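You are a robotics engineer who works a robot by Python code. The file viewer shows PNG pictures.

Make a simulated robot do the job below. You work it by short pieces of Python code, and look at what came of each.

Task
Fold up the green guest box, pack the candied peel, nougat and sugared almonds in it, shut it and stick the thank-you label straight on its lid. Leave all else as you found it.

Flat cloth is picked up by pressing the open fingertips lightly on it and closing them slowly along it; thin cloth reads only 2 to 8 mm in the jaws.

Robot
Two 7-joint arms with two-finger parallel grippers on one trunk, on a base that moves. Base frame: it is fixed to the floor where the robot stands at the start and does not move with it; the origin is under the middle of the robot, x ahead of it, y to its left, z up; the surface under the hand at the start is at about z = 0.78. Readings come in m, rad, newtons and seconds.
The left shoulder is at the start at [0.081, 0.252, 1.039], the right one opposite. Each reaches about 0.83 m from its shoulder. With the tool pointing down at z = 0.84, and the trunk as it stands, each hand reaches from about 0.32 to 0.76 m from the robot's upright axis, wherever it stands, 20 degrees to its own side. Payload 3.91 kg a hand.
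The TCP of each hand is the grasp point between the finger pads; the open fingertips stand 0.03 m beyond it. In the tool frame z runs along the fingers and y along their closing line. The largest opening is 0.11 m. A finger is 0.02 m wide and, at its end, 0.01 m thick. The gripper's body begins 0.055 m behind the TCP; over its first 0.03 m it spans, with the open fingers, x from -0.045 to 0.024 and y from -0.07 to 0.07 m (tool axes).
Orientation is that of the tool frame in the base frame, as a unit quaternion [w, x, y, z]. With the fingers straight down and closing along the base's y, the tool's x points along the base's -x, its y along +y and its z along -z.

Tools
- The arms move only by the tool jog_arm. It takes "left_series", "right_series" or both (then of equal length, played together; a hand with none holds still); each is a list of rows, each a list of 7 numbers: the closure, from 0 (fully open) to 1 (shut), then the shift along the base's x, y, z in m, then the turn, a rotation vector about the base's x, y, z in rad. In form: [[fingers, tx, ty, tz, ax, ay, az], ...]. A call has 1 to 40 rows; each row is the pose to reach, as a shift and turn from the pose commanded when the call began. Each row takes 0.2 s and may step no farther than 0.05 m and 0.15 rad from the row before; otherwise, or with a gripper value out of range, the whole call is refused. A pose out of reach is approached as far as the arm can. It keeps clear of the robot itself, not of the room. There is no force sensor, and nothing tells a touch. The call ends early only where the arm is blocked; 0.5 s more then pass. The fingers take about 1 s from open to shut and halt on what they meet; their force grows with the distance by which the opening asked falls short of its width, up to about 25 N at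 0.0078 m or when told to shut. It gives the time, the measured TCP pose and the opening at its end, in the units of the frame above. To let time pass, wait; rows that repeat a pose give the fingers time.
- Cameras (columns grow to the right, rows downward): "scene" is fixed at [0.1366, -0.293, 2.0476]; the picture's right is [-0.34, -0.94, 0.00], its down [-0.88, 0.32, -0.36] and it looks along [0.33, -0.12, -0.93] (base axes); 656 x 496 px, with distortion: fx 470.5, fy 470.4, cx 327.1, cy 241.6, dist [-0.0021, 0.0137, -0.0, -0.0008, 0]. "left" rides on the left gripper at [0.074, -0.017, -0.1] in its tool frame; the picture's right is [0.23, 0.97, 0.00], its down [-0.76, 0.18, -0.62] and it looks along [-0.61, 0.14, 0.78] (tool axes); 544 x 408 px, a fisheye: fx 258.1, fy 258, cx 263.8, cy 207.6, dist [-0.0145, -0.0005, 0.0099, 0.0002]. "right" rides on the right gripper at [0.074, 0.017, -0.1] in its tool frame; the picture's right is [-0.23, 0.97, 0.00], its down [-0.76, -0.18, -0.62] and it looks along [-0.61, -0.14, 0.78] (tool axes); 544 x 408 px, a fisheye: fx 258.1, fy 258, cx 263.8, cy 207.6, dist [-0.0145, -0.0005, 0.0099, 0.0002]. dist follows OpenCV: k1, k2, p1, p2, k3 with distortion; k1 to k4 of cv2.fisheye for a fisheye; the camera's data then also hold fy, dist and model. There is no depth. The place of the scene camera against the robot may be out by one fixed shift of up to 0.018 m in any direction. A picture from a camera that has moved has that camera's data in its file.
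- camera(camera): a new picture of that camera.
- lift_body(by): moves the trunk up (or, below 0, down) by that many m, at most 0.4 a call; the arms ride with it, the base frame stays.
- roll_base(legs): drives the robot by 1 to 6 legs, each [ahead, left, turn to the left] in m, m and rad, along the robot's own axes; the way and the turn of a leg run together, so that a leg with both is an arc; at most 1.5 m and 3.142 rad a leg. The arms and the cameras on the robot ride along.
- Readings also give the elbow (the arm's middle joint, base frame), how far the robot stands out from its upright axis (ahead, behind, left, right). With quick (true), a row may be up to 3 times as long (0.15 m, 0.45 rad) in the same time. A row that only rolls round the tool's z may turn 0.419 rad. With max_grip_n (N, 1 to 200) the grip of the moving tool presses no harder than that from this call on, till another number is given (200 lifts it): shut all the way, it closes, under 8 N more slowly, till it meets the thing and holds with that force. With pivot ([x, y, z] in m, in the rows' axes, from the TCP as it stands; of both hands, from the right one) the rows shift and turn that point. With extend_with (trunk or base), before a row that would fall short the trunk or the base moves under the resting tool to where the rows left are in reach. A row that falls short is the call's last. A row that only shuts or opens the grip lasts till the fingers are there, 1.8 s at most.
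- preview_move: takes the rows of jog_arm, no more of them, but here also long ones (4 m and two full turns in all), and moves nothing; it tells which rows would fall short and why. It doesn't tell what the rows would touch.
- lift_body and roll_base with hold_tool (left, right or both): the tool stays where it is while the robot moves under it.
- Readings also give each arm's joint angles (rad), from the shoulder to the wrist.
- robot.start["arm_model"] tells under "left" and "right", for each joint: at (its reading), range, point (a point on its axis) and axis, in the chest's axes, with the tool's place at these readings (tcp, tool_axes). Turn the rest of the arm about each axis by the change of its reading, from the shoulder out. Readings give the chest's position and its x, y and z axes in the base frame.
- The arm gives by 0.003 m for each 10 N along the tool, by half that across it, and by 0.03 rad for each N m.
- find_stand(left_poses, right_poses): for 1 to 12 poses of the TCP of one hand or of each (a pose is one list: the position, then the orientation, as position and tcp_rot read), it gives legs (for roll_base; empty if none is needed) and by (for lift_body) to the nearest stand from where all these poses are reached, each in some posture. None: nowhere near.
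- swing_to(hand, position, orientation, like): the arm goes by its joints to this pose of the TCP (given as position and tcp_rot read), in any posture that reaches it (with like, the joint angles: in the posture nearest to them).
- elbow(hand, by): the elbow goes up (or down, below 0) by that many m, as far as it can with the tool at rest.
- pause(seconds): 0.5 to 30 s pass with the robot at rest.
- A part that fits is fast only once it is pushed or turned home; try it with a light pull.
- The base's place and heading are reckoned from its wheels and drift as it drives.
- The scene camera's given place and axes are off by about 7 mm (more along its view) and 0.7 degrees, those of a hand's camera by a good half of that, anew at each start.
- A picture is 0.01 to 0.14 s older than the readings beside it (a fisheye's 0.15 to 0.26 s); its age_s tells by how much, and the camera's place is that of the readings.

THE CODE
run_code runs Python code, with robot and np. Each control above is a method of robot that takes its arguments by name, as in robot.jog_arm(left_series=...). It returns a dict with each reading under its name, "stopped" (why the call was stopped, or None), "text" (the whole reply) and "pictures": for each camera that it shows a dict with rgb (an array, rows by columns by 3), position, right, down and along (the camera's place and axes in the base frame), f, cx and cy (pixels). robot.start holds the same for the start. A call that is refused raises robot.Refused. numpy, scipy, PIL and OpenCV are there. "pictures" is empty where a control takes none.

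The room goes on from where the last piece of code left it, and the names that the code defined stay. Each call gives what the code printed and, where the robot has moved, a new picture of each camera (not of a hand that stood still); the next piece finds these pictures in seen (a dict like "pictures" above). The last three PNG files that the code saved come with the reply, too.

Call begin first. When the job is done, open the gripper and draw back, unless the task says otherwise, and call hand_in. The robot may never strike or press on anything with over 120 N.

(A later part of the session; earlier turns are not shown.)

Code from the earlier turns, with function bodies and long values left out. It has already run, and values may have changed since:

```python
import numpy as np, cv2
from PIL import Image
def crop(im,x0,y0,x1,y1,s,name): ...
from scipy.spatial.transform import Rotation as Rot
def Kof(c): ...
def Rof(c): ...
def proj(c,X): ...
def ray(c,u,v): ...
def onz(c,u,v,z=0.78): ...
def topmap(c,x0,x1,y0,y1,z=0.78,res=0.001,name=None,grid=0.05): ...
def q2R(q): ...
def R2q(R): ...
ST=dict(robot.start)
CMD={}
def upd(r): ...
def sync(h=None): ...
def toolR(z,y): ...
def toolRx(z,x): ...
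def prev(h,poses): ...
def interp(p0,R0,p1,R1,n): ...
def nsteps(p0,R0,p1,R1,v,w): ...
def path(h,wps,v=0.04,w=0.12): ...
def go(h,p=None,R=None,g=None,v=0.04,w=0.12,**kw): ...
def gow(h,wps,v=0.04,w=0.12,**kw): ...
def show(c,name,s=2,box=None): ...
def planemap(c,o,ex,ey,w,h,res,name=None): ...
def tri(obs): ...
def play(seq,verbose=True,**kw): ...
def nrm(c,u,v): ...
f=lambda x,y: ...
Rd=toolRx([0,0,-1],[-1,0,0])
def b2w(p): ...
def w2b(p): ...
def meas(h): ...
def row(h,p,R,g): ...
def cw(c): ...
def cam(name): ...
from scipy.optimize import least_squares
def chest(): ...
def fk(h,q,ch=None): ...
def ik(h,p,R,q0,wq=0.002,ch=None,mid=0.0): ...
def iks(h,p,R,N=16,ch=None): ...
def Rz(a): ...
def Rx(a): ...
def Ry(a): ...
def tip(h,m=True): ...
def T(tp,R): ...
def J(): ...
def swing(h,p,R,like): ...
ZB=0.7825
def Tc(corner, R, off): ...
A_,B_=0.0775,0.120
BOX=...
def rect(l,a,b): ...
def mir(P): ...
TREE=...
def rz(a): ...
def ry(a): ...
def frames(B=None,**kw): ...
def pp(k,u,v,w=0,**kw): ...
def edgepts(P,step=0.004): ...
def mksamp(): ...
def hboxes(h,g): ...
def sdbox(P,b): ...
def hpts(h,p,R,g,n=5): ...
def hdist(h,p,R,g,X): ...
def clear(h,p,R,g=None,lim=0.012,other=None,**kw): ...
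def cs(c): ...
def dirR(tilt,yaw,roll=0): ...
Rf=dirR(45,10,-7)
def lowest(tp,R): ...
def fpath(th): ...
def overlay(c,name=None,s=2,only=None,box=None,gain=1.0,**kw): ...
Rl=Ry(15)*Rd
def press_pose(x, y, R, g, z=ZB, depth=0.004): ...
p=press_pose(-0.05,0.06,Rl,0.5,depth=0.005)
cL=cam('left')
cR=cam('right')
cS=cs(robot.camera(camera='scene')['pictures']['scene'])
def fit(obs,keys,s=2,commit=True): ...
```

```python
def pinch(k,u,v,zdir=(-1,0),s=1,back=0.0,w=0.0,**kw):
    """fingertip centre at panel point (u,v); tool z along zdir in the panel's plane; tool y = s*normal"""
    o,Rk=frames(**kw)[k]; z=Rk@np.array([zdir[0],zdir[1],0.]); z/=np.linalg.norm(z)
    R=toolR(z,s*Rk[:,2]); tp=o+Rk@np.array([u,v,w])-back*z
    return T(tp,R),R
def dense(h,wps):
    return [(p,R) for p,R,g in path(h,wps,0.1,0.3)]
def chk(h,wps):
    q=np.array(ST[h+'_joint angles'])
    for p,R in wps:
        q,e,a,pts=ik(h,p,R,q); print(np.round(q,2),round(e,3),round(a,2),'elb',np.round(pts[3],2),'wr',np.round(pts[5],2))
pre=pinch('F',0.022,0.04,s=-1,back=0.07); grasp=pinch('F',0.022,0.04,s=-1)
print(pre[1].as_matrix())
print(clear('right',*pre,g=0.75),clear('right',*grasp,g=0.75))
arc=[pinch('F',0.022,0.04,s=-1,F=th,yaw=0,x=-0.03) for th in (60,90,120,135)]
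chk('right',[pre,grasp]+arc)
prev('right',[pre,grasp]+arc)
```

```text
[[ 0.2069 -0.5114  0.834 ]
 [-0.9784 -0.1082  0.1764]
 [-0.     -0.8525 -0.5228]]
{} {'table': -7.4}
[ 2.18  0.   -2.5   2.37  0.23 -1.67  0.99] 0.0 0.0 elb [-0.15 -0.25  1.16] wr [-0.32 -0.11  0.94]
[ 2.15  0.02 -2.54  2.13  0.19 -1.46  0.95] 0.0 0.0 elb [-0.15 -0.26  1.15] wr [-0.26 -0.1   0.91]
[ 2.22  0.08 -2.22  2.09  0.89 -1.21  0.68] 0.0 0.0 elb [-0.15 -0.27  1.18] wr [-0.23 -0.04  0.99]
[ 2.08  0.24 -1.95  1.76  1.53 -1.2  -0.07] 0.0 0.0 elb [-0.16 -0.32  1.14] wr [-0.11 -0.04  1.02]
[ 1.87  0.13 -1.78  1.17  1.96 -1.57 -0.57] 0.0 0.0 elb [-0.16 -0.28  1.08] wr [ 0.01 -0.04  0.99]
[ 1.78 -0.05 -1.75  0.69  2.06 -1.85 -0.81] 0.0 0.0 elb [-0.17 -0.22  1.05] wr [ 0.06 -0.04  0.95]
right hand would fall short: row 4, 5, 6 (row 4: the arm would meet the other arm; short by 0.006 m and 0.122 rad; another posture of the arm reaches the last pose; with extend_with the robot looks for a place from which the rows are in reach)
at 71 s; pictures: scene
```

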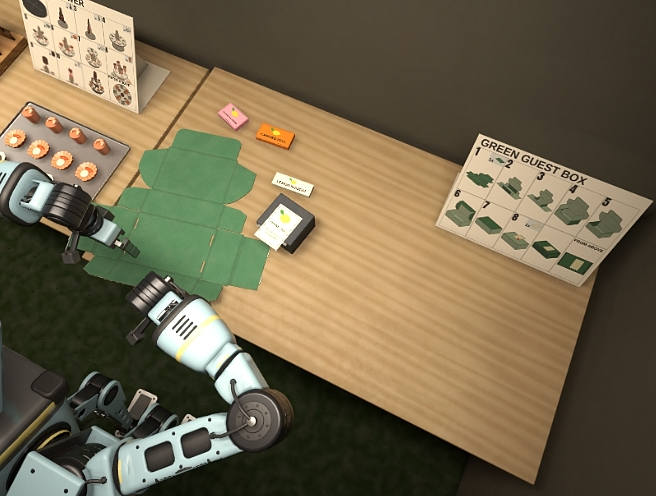

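```python
RL_=dirR(15,-90)
go('left',[-0.05,0.24,0.97],RL_,0.0)
grasp=pinch('F',0.038,0.04,s=-1); grasp=(grasp[0],grasp[1])
pre=pinch('F',0.038,0.04,s=-1,back=0.06)
g0=0.84
print(clear('right',*pre,g=g0),clear('right',*grasp,g=g0))
wp=[(pre[0]+[0,-0.05,0.06],dirR(30,12,45),g0),(pre[0],pre[1],g0)]
prev('right',[w[:2] for w in wp]+[grasp]+[pinch('F',0.038,0.04,s=-1,F=th,yaw=0,x=-0.03) for th in (60,90,120,130)])
```

```text
left at [-0.0497  0.2391  0.9712] err mm [ 0.3 -0.9  1.2] ang [ 0.002 -0.002 -0.004] open 0.1095
{} {'F': (7.6, 'tip-'), 'table': 5.1}
every row is in reach
at 74 s; pictures: scene, left
```

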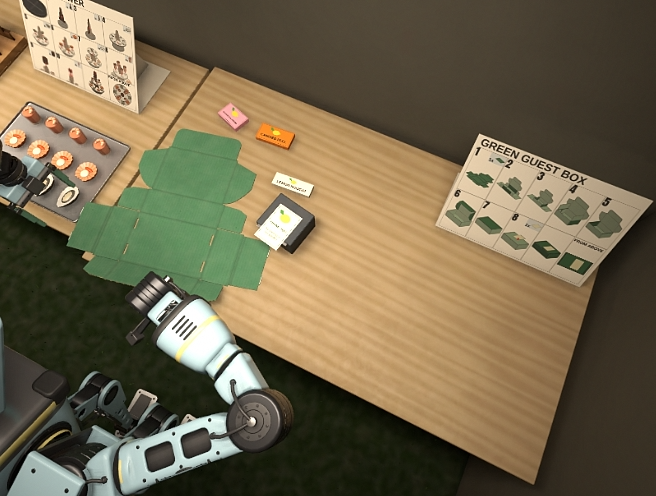

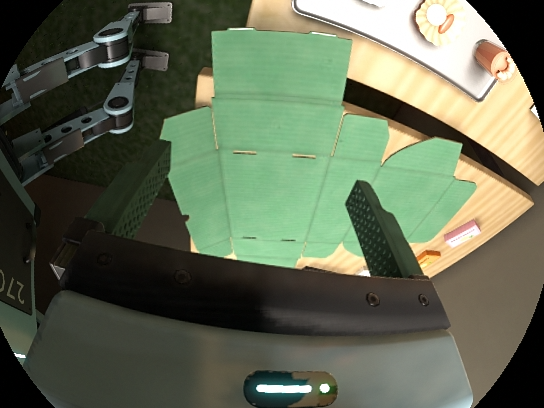

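```python
gow('right',wp); J()
go('right',pinch('F',0.038,0.04,s=-1,back=0.035)[0],v=0.015)
overlay(cam('left'),'a.png',2); overlay(cam('right'),'b.png',2,gain=1.5);
```

```text
right at [-0.167  -0.0792  0.848 ] err mm [-0.6 -0.5 -0.2] ang [ 0.003  0.    -0.006] open 0.0181
L [ 2.028  1.004 -1.501  1.84   1.759 -1.433 -0.733] [-0.276   0.5009  1.1351] 
R [ 2.07   0.138 -2.4    2.386  0.157 -1.728  0.813] [-0.1542 -0.2979  1.1248]
right at [-0.1458 -0.0752  0.8346] err mm [-0.3 -0.8 -0.5] ang [ 0.006  0.003 -0.006] open 0.0181
at 79 s; pictures: scene, right, a.png, b.png
```

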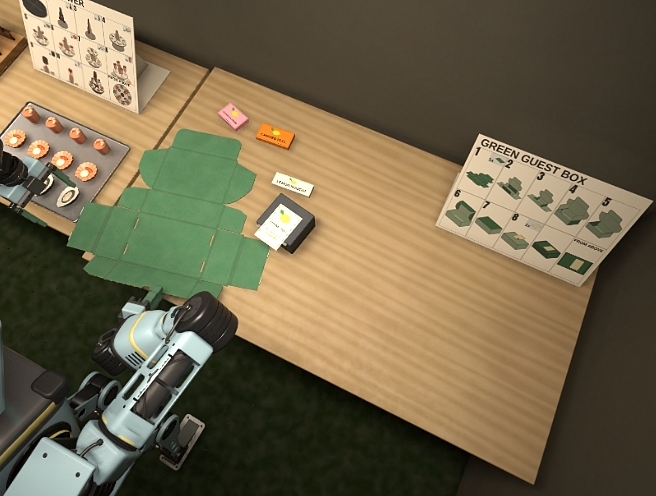

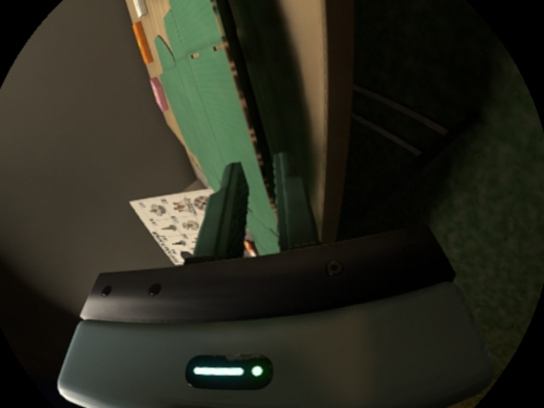

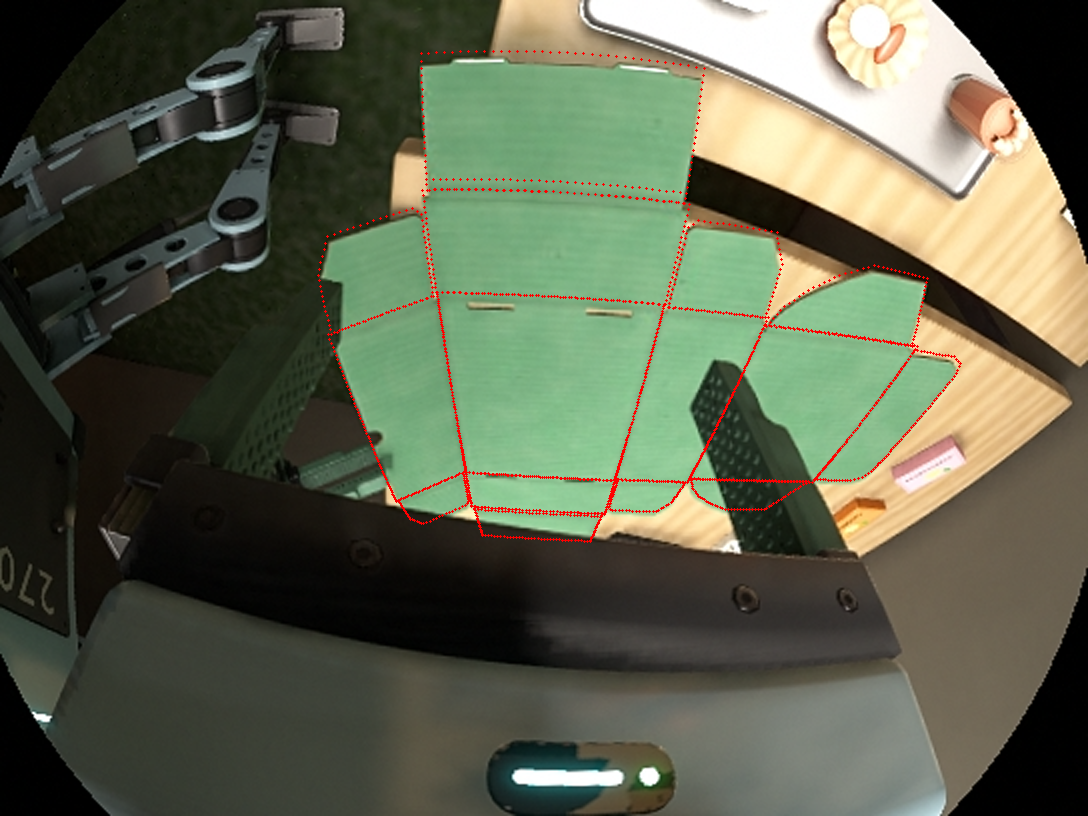

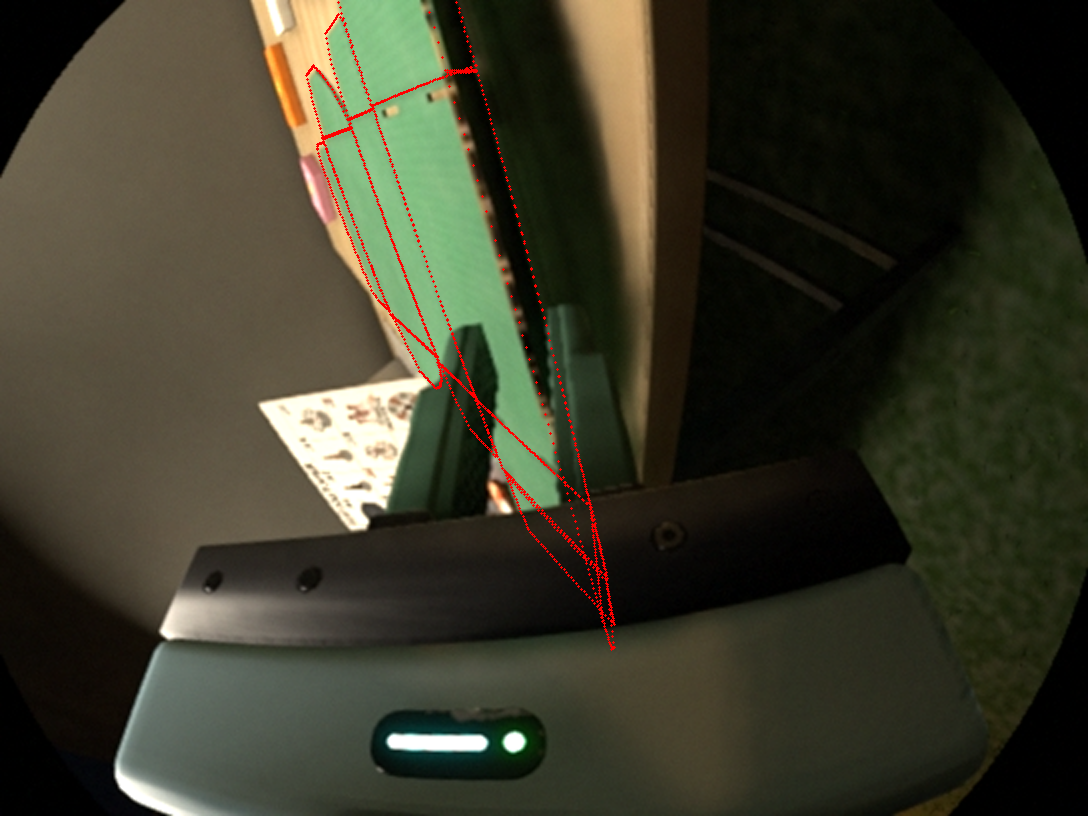

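```python
go('right',grasp[0],v=0.012); go('right',g=1.0); 
def lerpB(a,b,n): return [{k:a[k]+(b[k]-a[k])*i/n for k in a} for i in range(1,n+1)]
def sweep(h,pf,target,n,g=None,**kw):
    st={k:BOX[k] for k in target}; wps=[pf(**d) for d in lerpB(st,target,n)]
    r=gow(h,[(p,R,g) for p,R in wps],**kw); BOX.update(target); return r
pf=lambda **d: pinch('F',0.038,0.04,s=-1,**d)
sweep('right',pf,dict(F=45,yaw=0,x=-0.025,y=0.005),8)
sweep('right',pf,dict(F=90),9); J()
overlay(cam('left'),'a.png',2); overlay(cam('right'),'b.png',2,gain=1.5);
```

```text
right at [-0.1177 -0.0677  0.8165] err mm [-1.3  0.5 -0.3] ang [ 0.005  0.004 -0.004] open 0.0181
right at [-0.1179 -0.0678  0.8161] err mm [-1.5  0.4 -0.7] ang [ 0.002  0.001 -0.005] open 0.0028
right at [-0.1519 -0.0342  0.8293] err mm [-1.3  0.8 -0.1] ang [ 0.    -0.008 -0.005] open 0.0027
right at [-0.103  -0.0352  0.8495] err mm [-0.5 -0.2  0.2] ang [-0.001 -0.002 -0.005] open 0.0029
L [ 2.025  1.004 -1.501  1.84   1.758 -1.431 -0.735] [-0.276   0.5009  1.1351] 
R [ 1.911  0.278 -1.714  1.744  1.414 -1.417 -0.087] [-0.1622 -0.3356  1.0907]
at 85 s; pictures: scene, right, a.png, b.png
```

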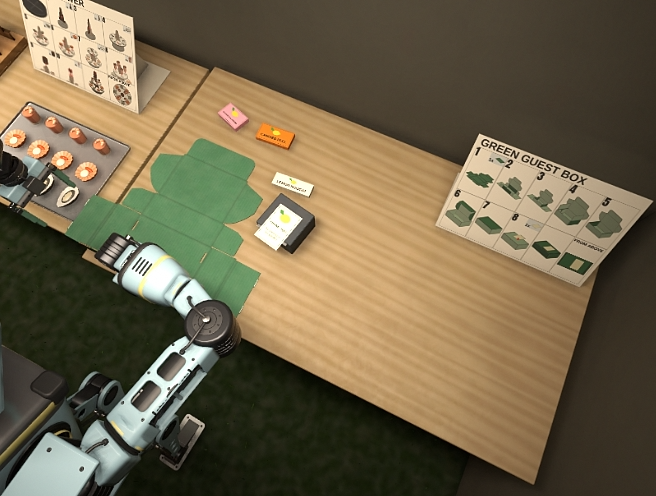

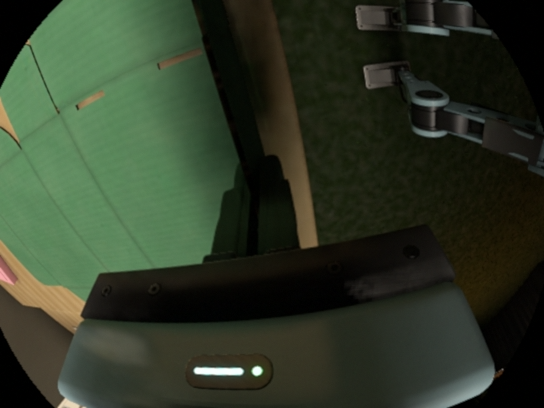

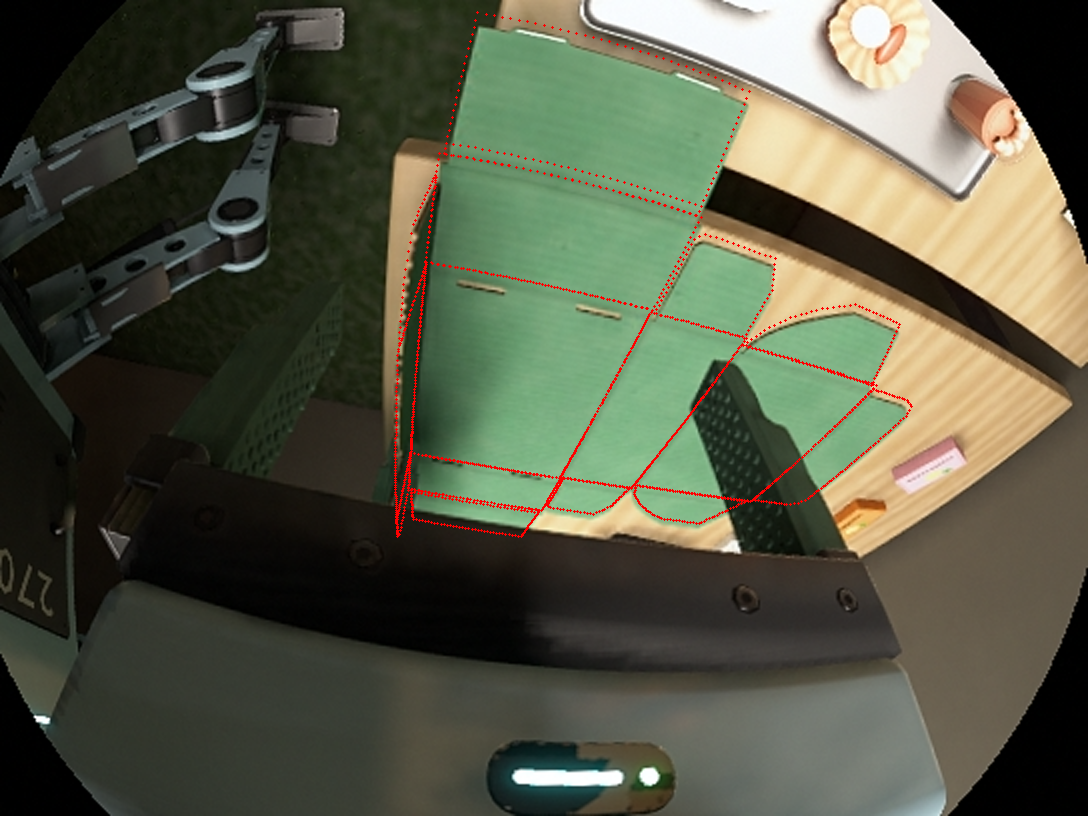

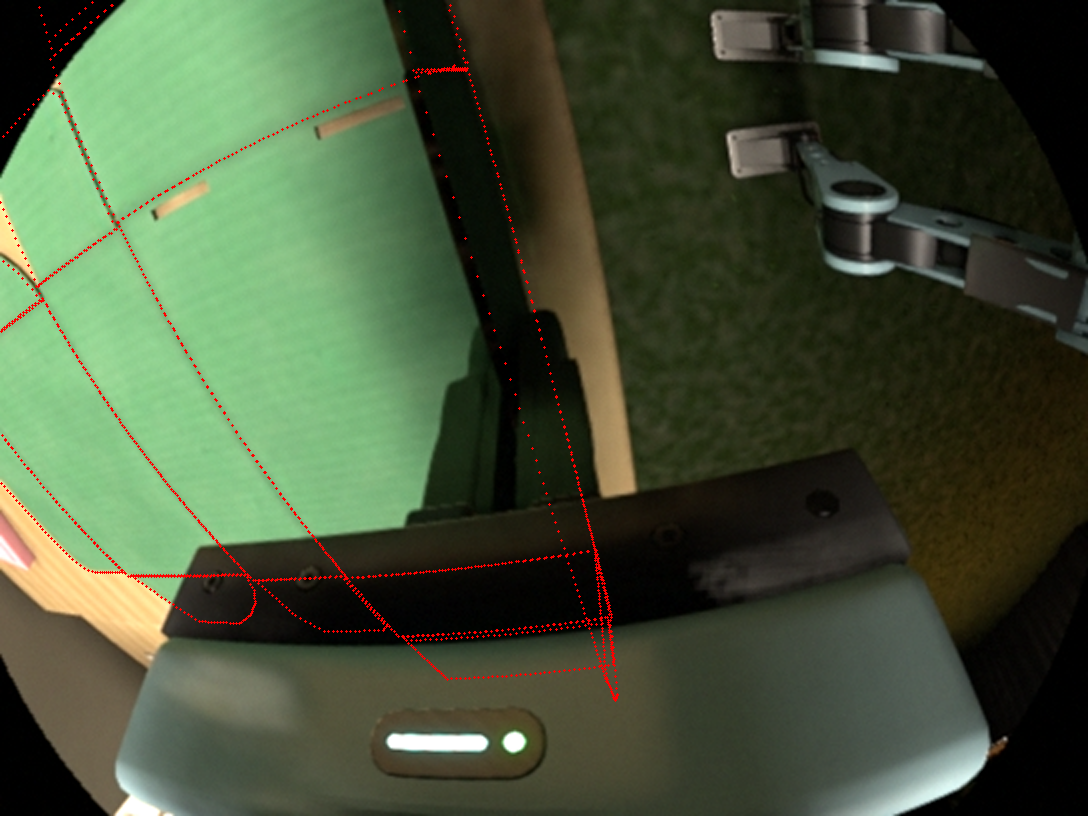

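```python
sweep('right',pf,dict(F=118),6); upd(robot.pause(seconds=1.0)); c118=cam('left')
sweep('right',pf,dict(F=92),5); go('right',g=0.6)
overlay(c118,'c.png',2,F=118,only=['F','FL','FR','base'])
overlay(cam('left'),'a.png',2,only=['F','FL','FR','base']); overlay(cam('right'),'b.png',2,gain=1.5,only=['F','FL','FR','base']);
```

```text
right at [-0.073  -0.0352  0.842 ] err mm [-2.4 -0.2  0.7] ang [ 0.002 -0.002  0.001] open 0.0024
right at [-0.1024 -0.0345  0.8492] err mm [-2.3  0.5 -0.1] ang [-0.002 -0.006 -0.005] open 0.0024
right at [-0.1014 -0.0339  0.8484] err mm [-1.3  1.1 -0.9] ang [-0.002  0.003 -0.003] open 0.0435
at 89 s; pictures: scene, right, c.png, a.png, b.png
```

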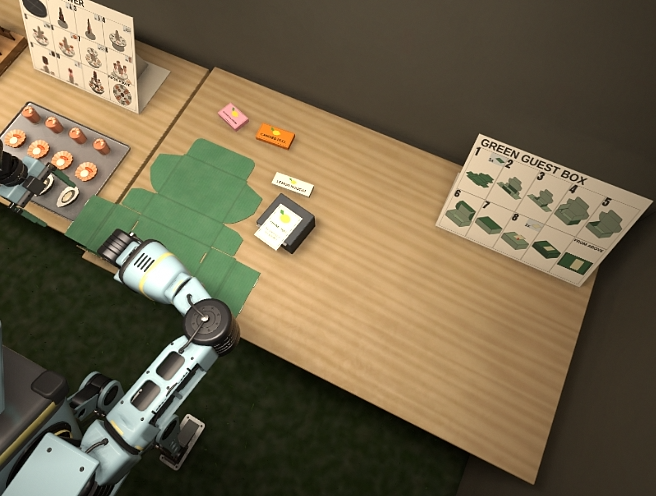

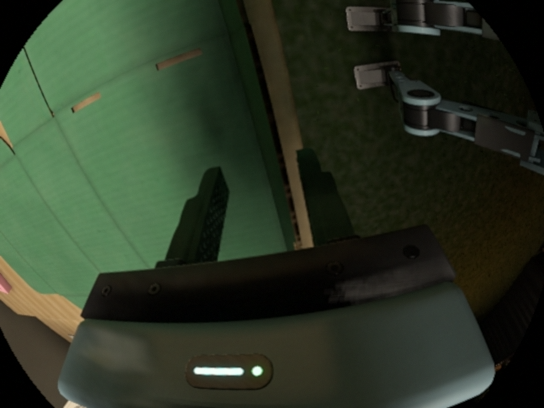

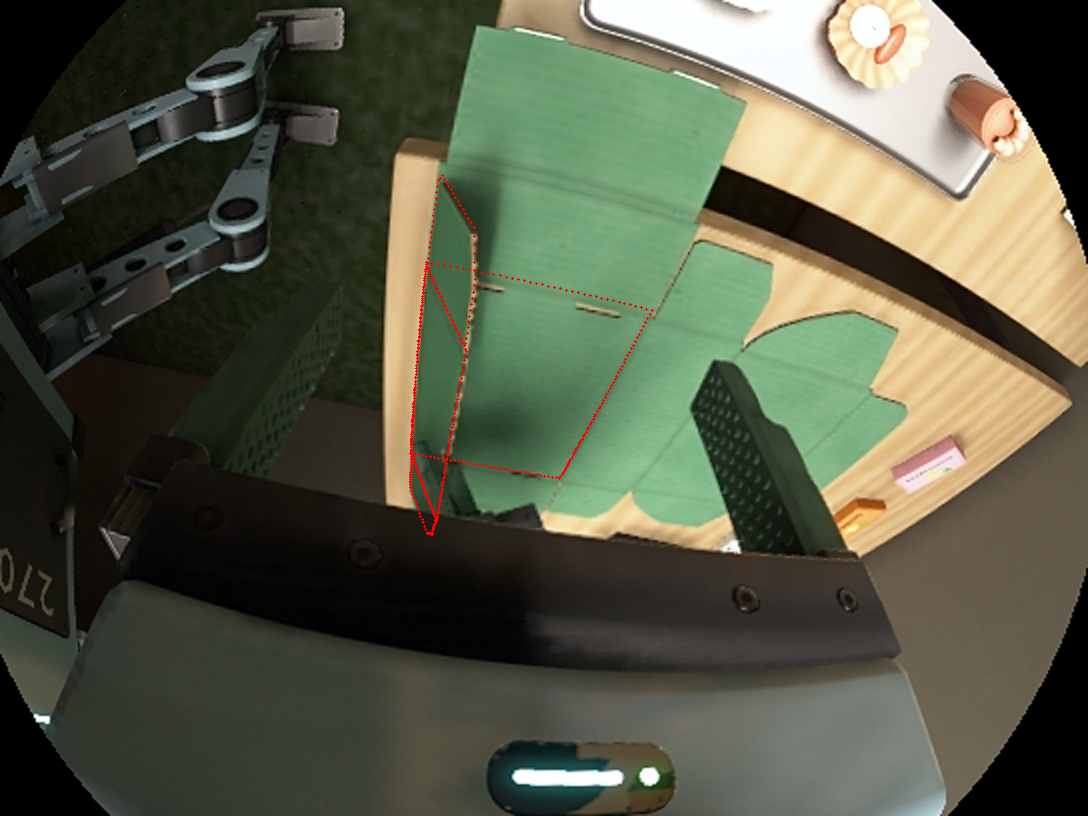

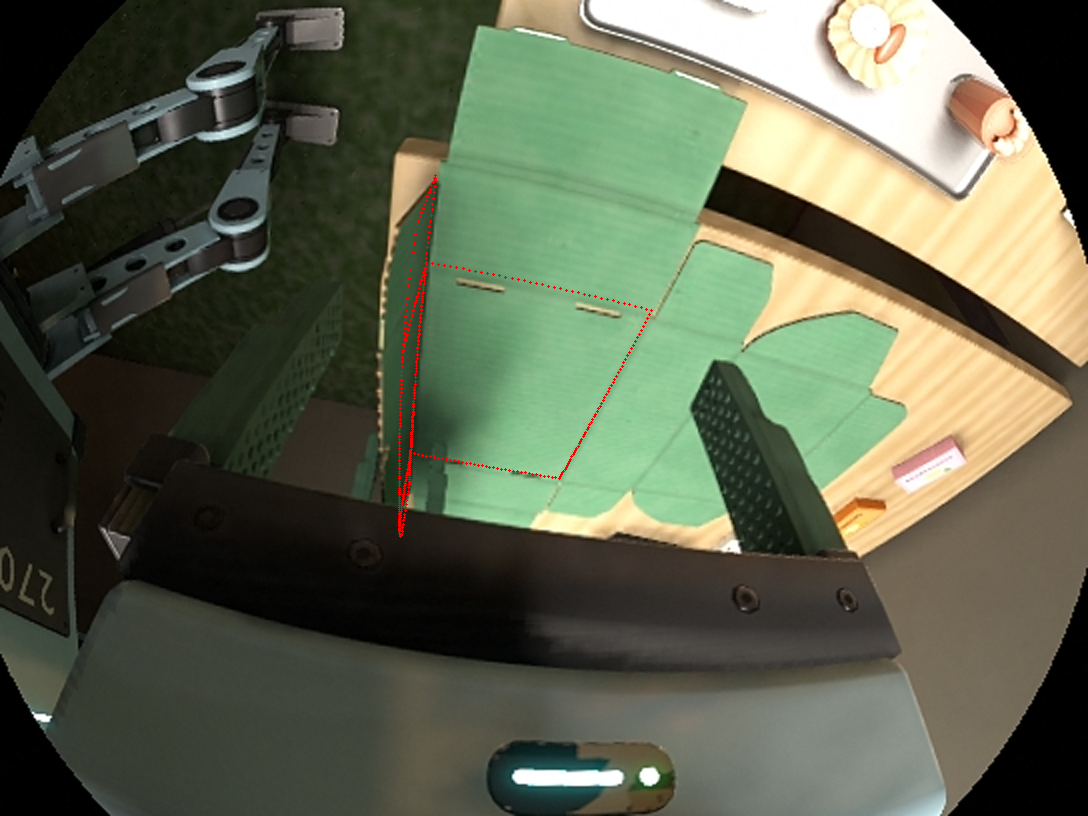

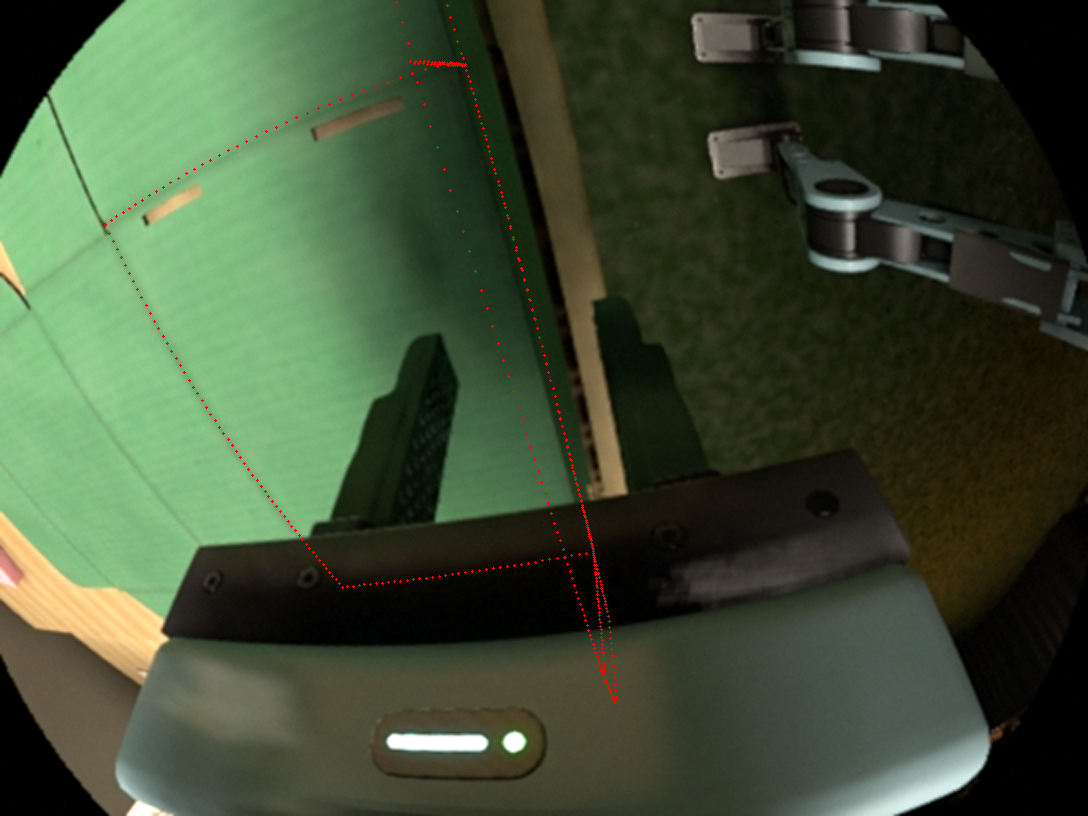

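```python
def measF(c,k,u,v,px,key,s=2):
    # angle such that the model edge through (u, v range) passes the pixel
    best=[]
    for a in np.arange(BOX[key]-50,BOX[key]+50,0.25):
        o,Rk=frames(**{key:a})[k]; e=edgepts(np.array([[u[0],v[0]],[u[1],v[1]]]),0.0005)
        uv=(proj(c,np.c_[e,np.zeros(len(e))]@Rk.T+o)+0.5)*s-0.5
        best.append((np.linalg.norm(uv-px,axis=1).min(),a))
    return min(best)
c0=cam('right'); upd(robot.pause(seconds=10)); c1=cam('right')
print(measF(c0,'F',(0.079,0.079),(0,0.118),(552,300),'F'))
print(np.abs(c0['rgb'].astype(int)-c1['rgb']).mean())
Image.fromarray(cv2.resize(np.hstack([c0['rgb'][50:250,200:350],c1['rgb'][50:250,200:350]]),None,fx=3,fy=3)).save('c.png')
go('right',g=1.0)
sweep('right',pf,dict(F=129),8); upd(robot.pause(seconds=1.0))
sweep('right',pf,dict(F=91),7); go('right',g=0.6)
overlay(cam('left'),'a.png',2,only=['F','FL','FR','base']); overlay(cam('right'),'b.png',2,gain=1.5,only=['F','FL','FR','base']);
```

```text
(np.float64(1.3798476366313568), np.float64(83.0))
7.842269199346405
right at [-0.1014 -0.0342  0.8485] err mm [-1.3  0.8 -0.8] ang [-0.     0.002 -0.003] open 0.0027
right at [-0.0595 -0.0337  0.8339] err mm [ 0.2  1.3 -0.2] ang [-0.001 -0.004 -0.   ] open 0.0027
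right at [-0.1024 -0.0341  0.8494] err mm [-1.   0.9  0.1] ang [-0.001 -0.004 -0.003] open 0.0027
right at [-0.1021 -0.0343  0.8496] err mm [-0.8  0.7  0.3] ang [ 0.001 -0.005 -0.003] open 0.0446
at 106 s; pictures: scene, c.png, a.png, b.png
```

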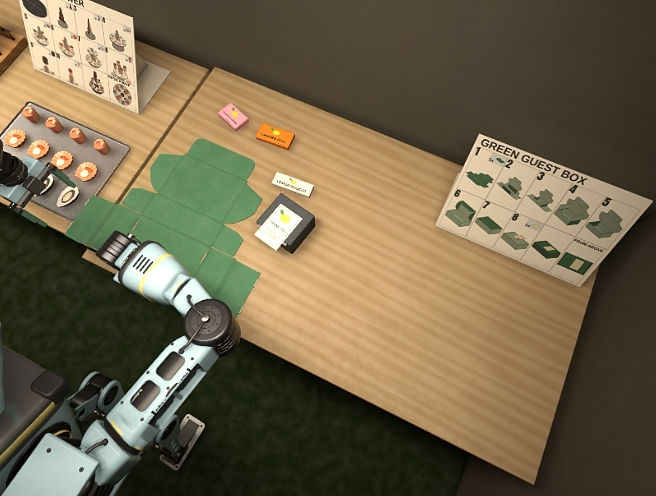

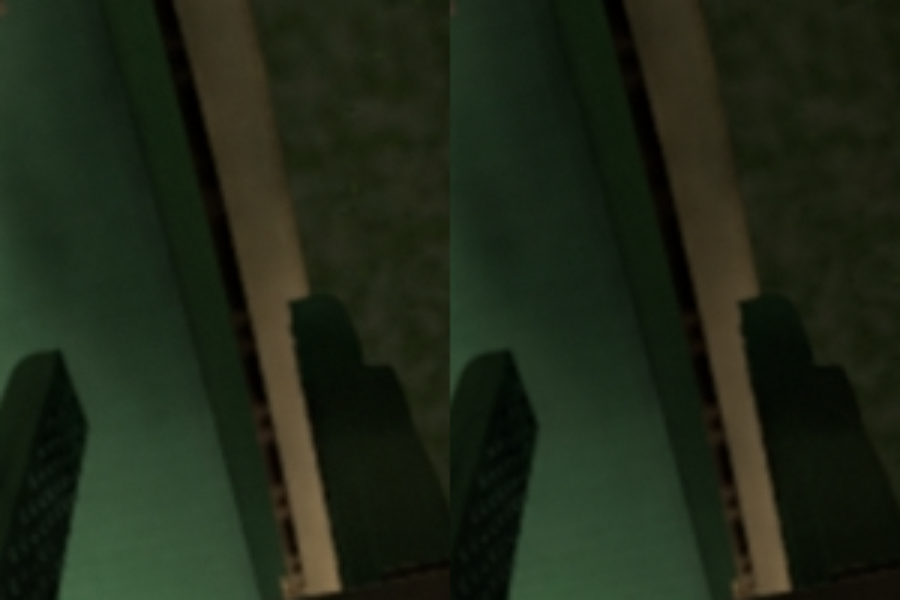

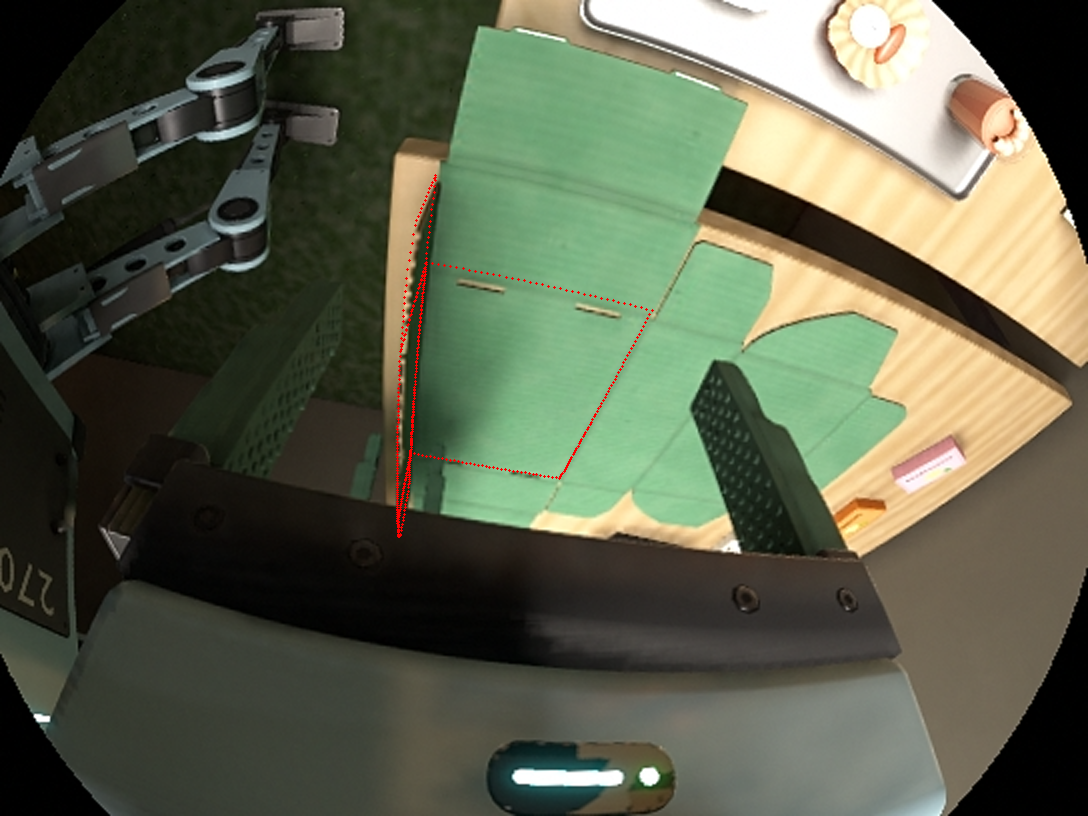

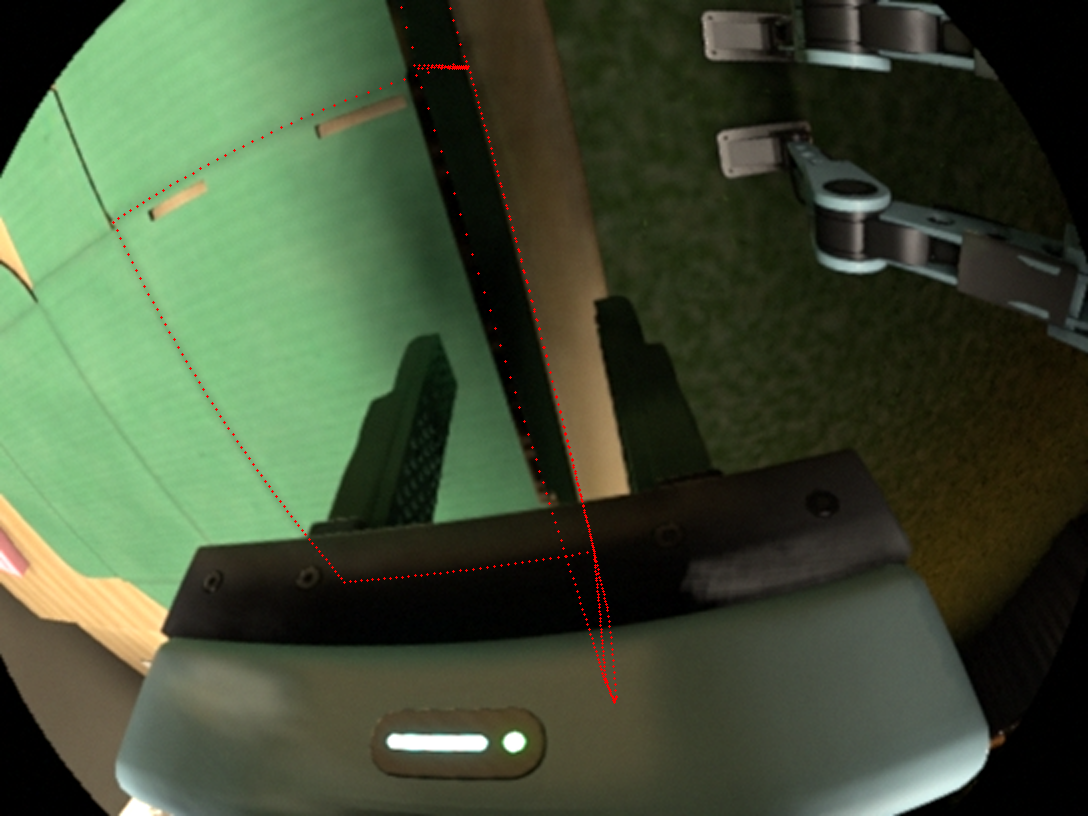

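```python
def rx(a): a=np.radians(a); c,s=np.cos(a),np.sin(a); return np.array([[1.,0,0],[0,c,-s],[0,s,c]])
BOX.update(pitch=0,roll=0,z=0.7814)
def frames(B=None,**kw):
    B=dict(B or BOX,**kw); Fr={'base':(np.array([B['x'],B['y'],B['z']]),rz(B['yaw'])@ry(B['pitch'])@rx(B['roll']))}
    for k,(par,o,a,_) in TREE.items():
        p,R=Fr[par]; Fr[k]=(p+R@np.array([o[0],o[1],0]),R@rz(a)@ry(-B[k]))
    return Fr
go('right',CMD['right'][0]+[0,0,0.08]); go('right',[-0.14,-0.30,1.0],dirR(0,60),0.0)
views=[([-0.02,0.16,0.93],dirR(0,-90)),([-0.02,0.06,1.0],dirR(-15,-90)),([0.03,0.03,0.98],dirR(-10,-130)),([-0.03,0.03,0.95],dirR(-10,-40)),([-0.02,0.0,0.93],dirR(-10,0)),([-0.04,0.0,1.02],dirR(-10,0)),([-0.02,-0.02,0.95],dirR(-10,40))]
prev('left',[(np.array(p),R) for p,R in views])
```

```text
right at [-0.1027 -0.0339  0.9297] err mm [-1.4  1.1  0.4] ang [ 0.001 -0.003 -0.003] open 0.0446
right at [-0.1393 -0.2991  0.9999] err mm [ 0.7  0.9 -0.1] ang [-0.     0.003 -0.003] open 0.1101
every row is in reach
at 109 s; pictures: scene, right
```

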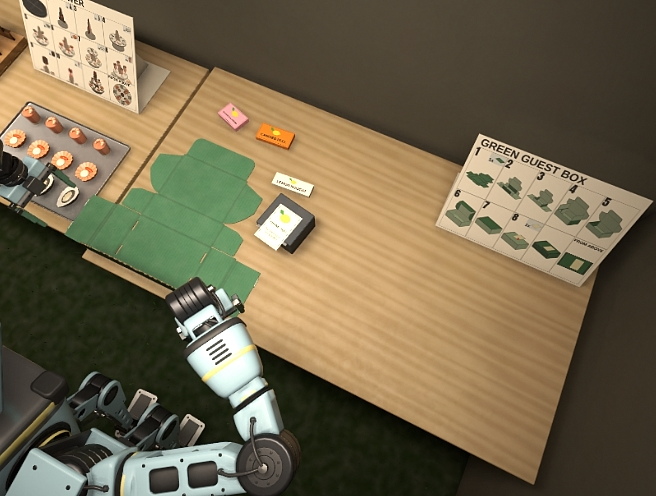

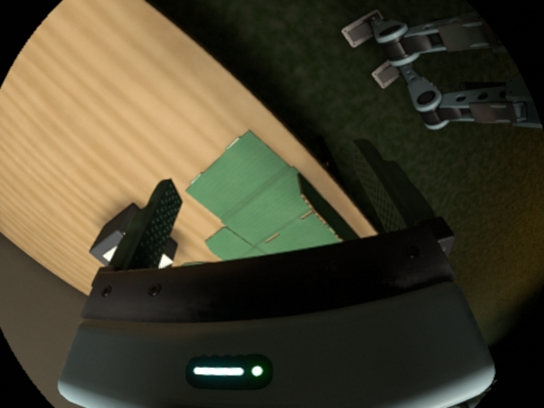

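```python
CAL={'left':[],'right':[]}
for p,R in views:
    go('left',p,R,0.0,verbose=False); upd(robot.pause(seconds=0.5)); CAL['left'].append((cam('left'),meas('left')))
go('left',[-0.12,0.30,1.0],dirR(0,-60),0.0)
viewsR=[([p[0],-p[1],p[2]],dirR(t,-y)) for (p,_),(t,y) in zip(views,[(0,-90),(-15,-90),(-10,-130),(-10,-40),(-10,0),(-10,0),(-10,40)])]
for p,R in viewsR:
    go('right',p,R,0.0,verbose=False); upd(robot.pause(seconds=0.5)); CAL['right'].append((cam('right'),meas('right')))
go('right',[-0.10,-0.05,0.98],dirR(0,90),0.6)
SL=[(a*0.0405,b*0.1153) for a in(-1,1) for b in(-1,1)]
def slotpatch(c,s,res=0.0002):
    o=pp('base',s[0]+0.025,s[1]+0.012,0.0013); Rk=frames()['base'][1]
    return planemap(c,o,-Rk[:,1],-Rk[:,0],0.024,0.05,res),o,Rk
for h in CAL:
    rows=[np.hstack([np.hstack([slotpatch(c,s)[0][:250,:120] for s in SL]+[np.zeros((250,10,3),np.uint8)]) for c,_ in CAL[h][i:i+3]]) for i in (0,3,6)]
    W=rows[0].shape[1]; Image.fromarray(np.vstack([np.pad(r,((0,6),(0,W-r.shape[1]),(0,0))) for r in rows])).save(h+'.png')
```

```text
left at [-0.1217  0.2995  1.0011] err mm [-1.7 -0.5  1.1] ang [-0.002 -0.004 -0.002] open 0.1095
right at [-0.1014 -0.0505  0.9795] err mm [-1.4 -0.5 -0.5] ang [-0.001 -0.002 -0.007] open 0.0444
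at 147 s; pictures: scene, right, left, left.png, right.png
```

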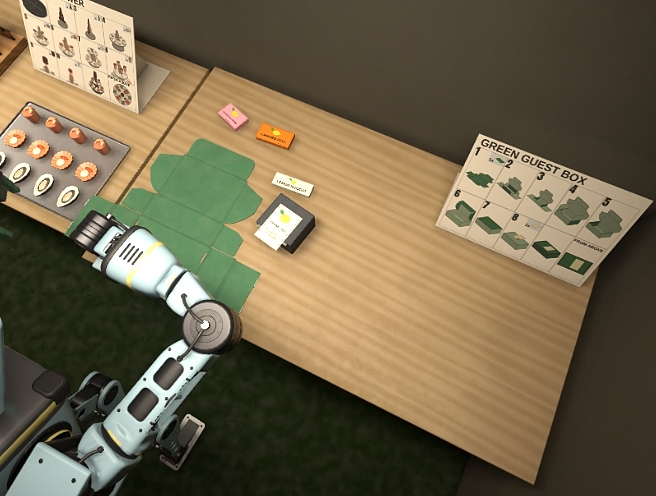

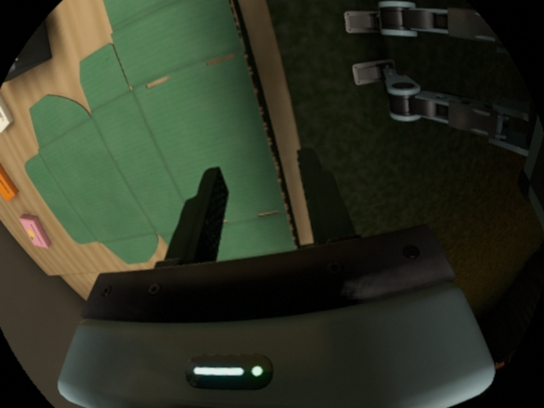

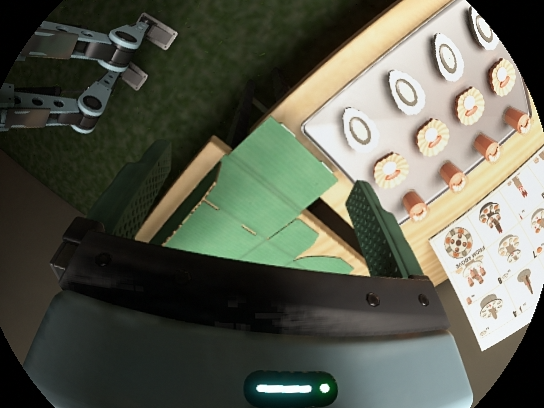

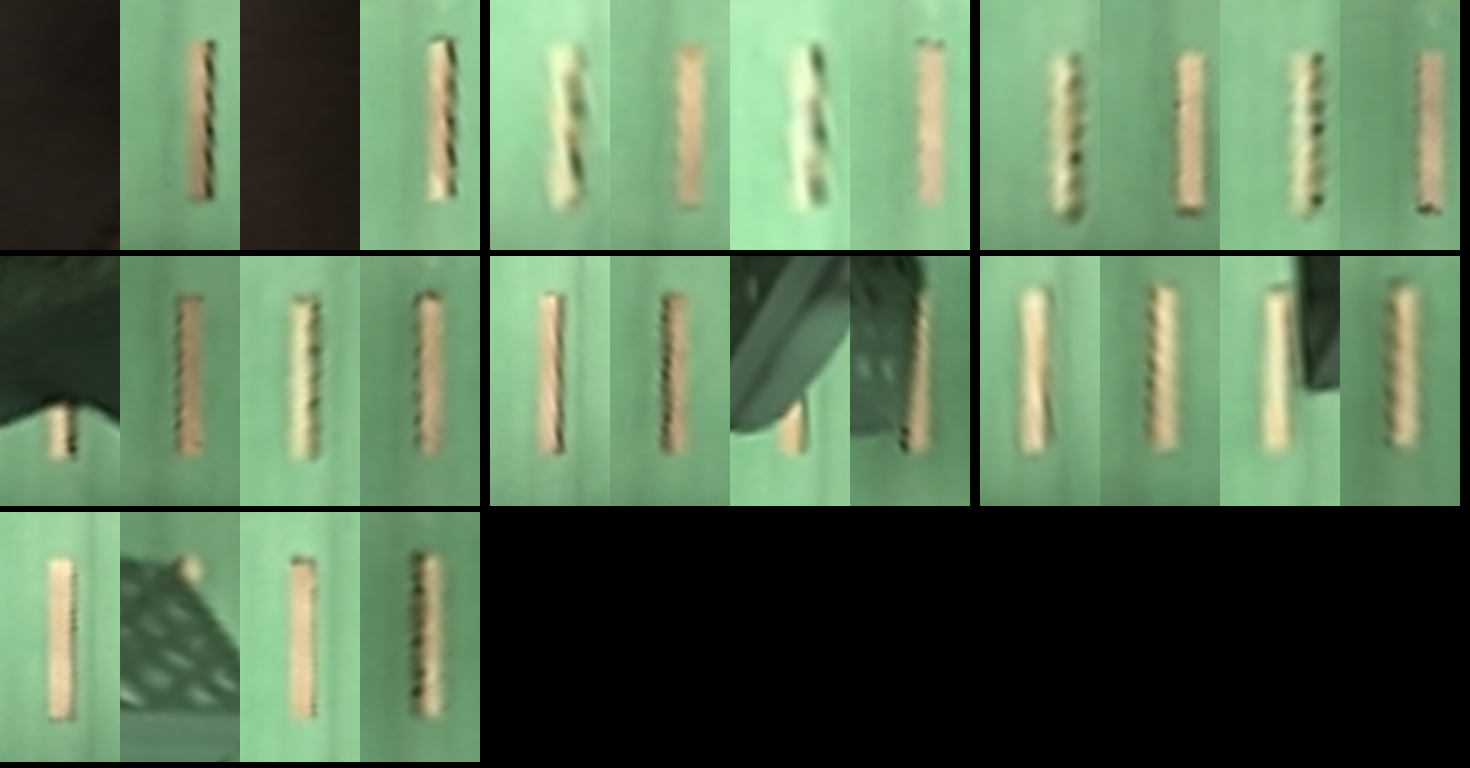

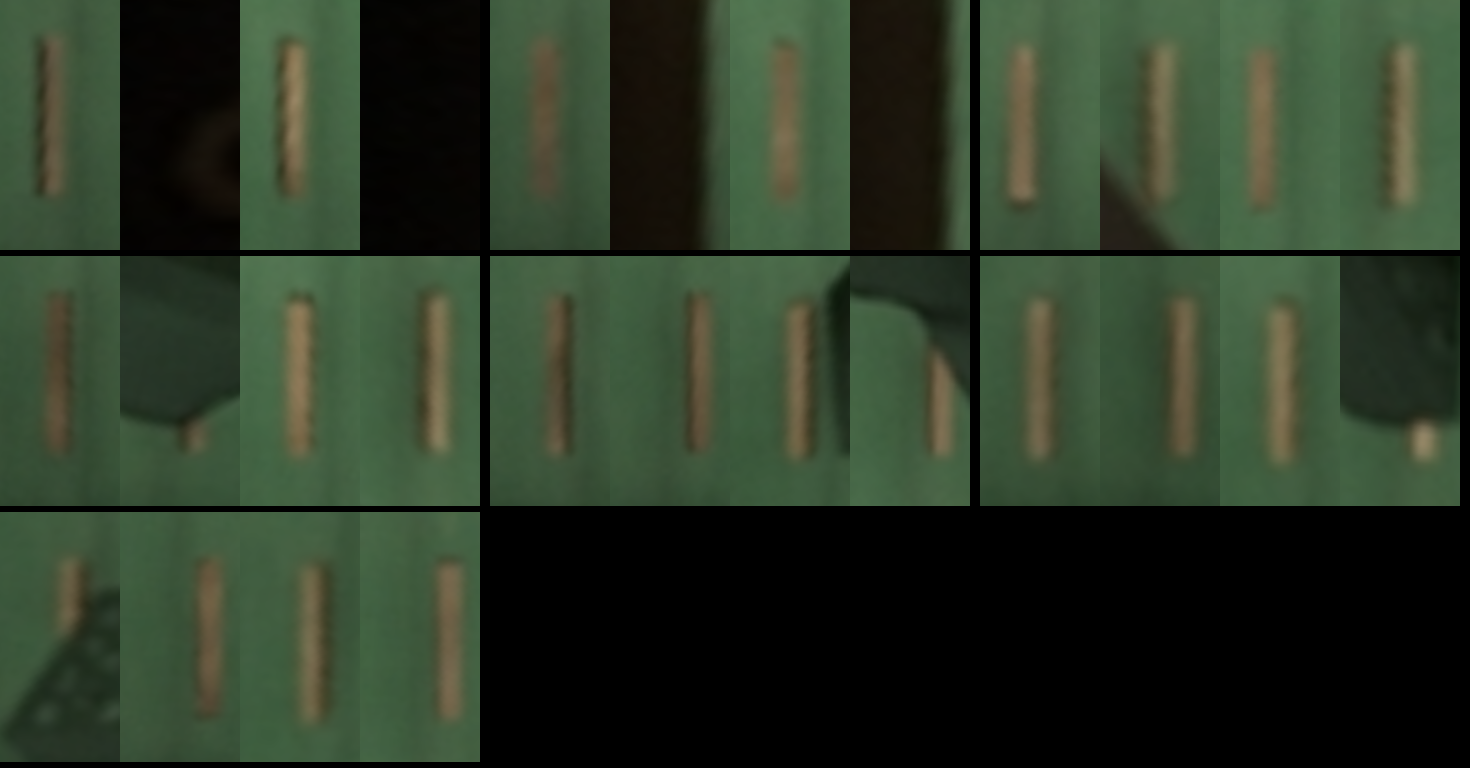

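```python
valid={'left':[[1,3],[0,1,2,3],[0,1,2,3],[1,2,3],[0,1],[0,1,3],[0,2,3]],'right':[[0,2],[0,2],[0,2,3],[0,2,3],[0,1],[0,1,2],[1,2,3]]}
OBS=[]
for h in CAL:
    for i,(c,_) in enumerate(CAL[h]):
        for j in valid[h][i]:
            im,o,Rk=slotpatch(c,SL[j]); im=im.astype(float); f=(im[...,0]-im[...,1])/(im[...,0]+im[...,1]+1)
            f=cv2.GaussianBlur(f,(0,0),2); bg=np.median(f); m=f>bg+0.45*(np.percentile(f,97)-bg)
            nl,lab,st,ce=cv2.connectedComponentsWithStats(m.astype(np.uint8)); k=1+np.argmax(st[1:,4])
            cx=ce[k][0]; cy=st[k,1]+(st[k,3]-1)/2
            if not 140<st[k,3]<180: continue
            X=o-Rk[:,1]*cx*0.0002-Rk[:,0]*cy*0.0002
            OBS.append((h,c,j,proj(c,X)))
print(len(OBS))
def corr(c,d):
    c=dict(c); R=Rof(c); c['position']=c['position']+R.T@d[:3]; R2=Rot.from_rotvec(d[3:]).as_matrix()@R
    c['right'],c['down'],c['along']=R2; return c
def f(v):
    D={'left':v[:6],'right':v[6:12]}; x,y,yaw,a,b=v[12:]; r=[]
    for h,c,j,uv in OBS:
        X=np.array([x,y,0.7825])+rz(yaw)@np.array([np.sign(SL[j][0])*a,np.sign(SL[j][1])*b,0])
        r+=list(proj(corr(c,D[h]),X)-uv)
    return np.r_[r,v[0:3]/0.003*0.5,v[3:6]/0.006*0.5,v[6:9]/0.003*0.5,v[9:12]/0.006*0.5]
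v0=np.r_[np.zeros(12),BOX['x'],BOX['y'],0,0.0405,0.1153]
so=least_squares(f,v0,x_scale=[1e-3]*14+[1,1e-3,1e-3]); print(so.x, np.std(f(v0)[:-12]),np.std(so.fun[:-12]))
DC={'left':so.x[:6],'right':so.x[6:12]}
BOX.update(x=so.x[12],y=so.x[13],yaw=so.x[14])
def cam(name):
    r=upd(robot.camera(camera=name))
    return cs(r['pictures'][name]) if name=='scene' else corr(cw(r['pictures'][name]),DC[name])
overlay(corr(CAL['left'][1][0],DC['left']),'a.png',2); overlay(corr(CAL['left'][5][0],DC['left']),'b.png',2); show(cam('left'),'c.png',2)
```

```text
39
[ 0.0005 -0.0003  0.0002 -0.0058  0.0037 -0.0015  0.003  -0.0011 -0.0034 -0.0005  0.0046  0.0016 -0.0256  0.0036 -0.2156  0.0404  0.1145] 1.790155242713451 0.5141730556734634
at 147 s; pictures: a.png, b.png, c.png
```

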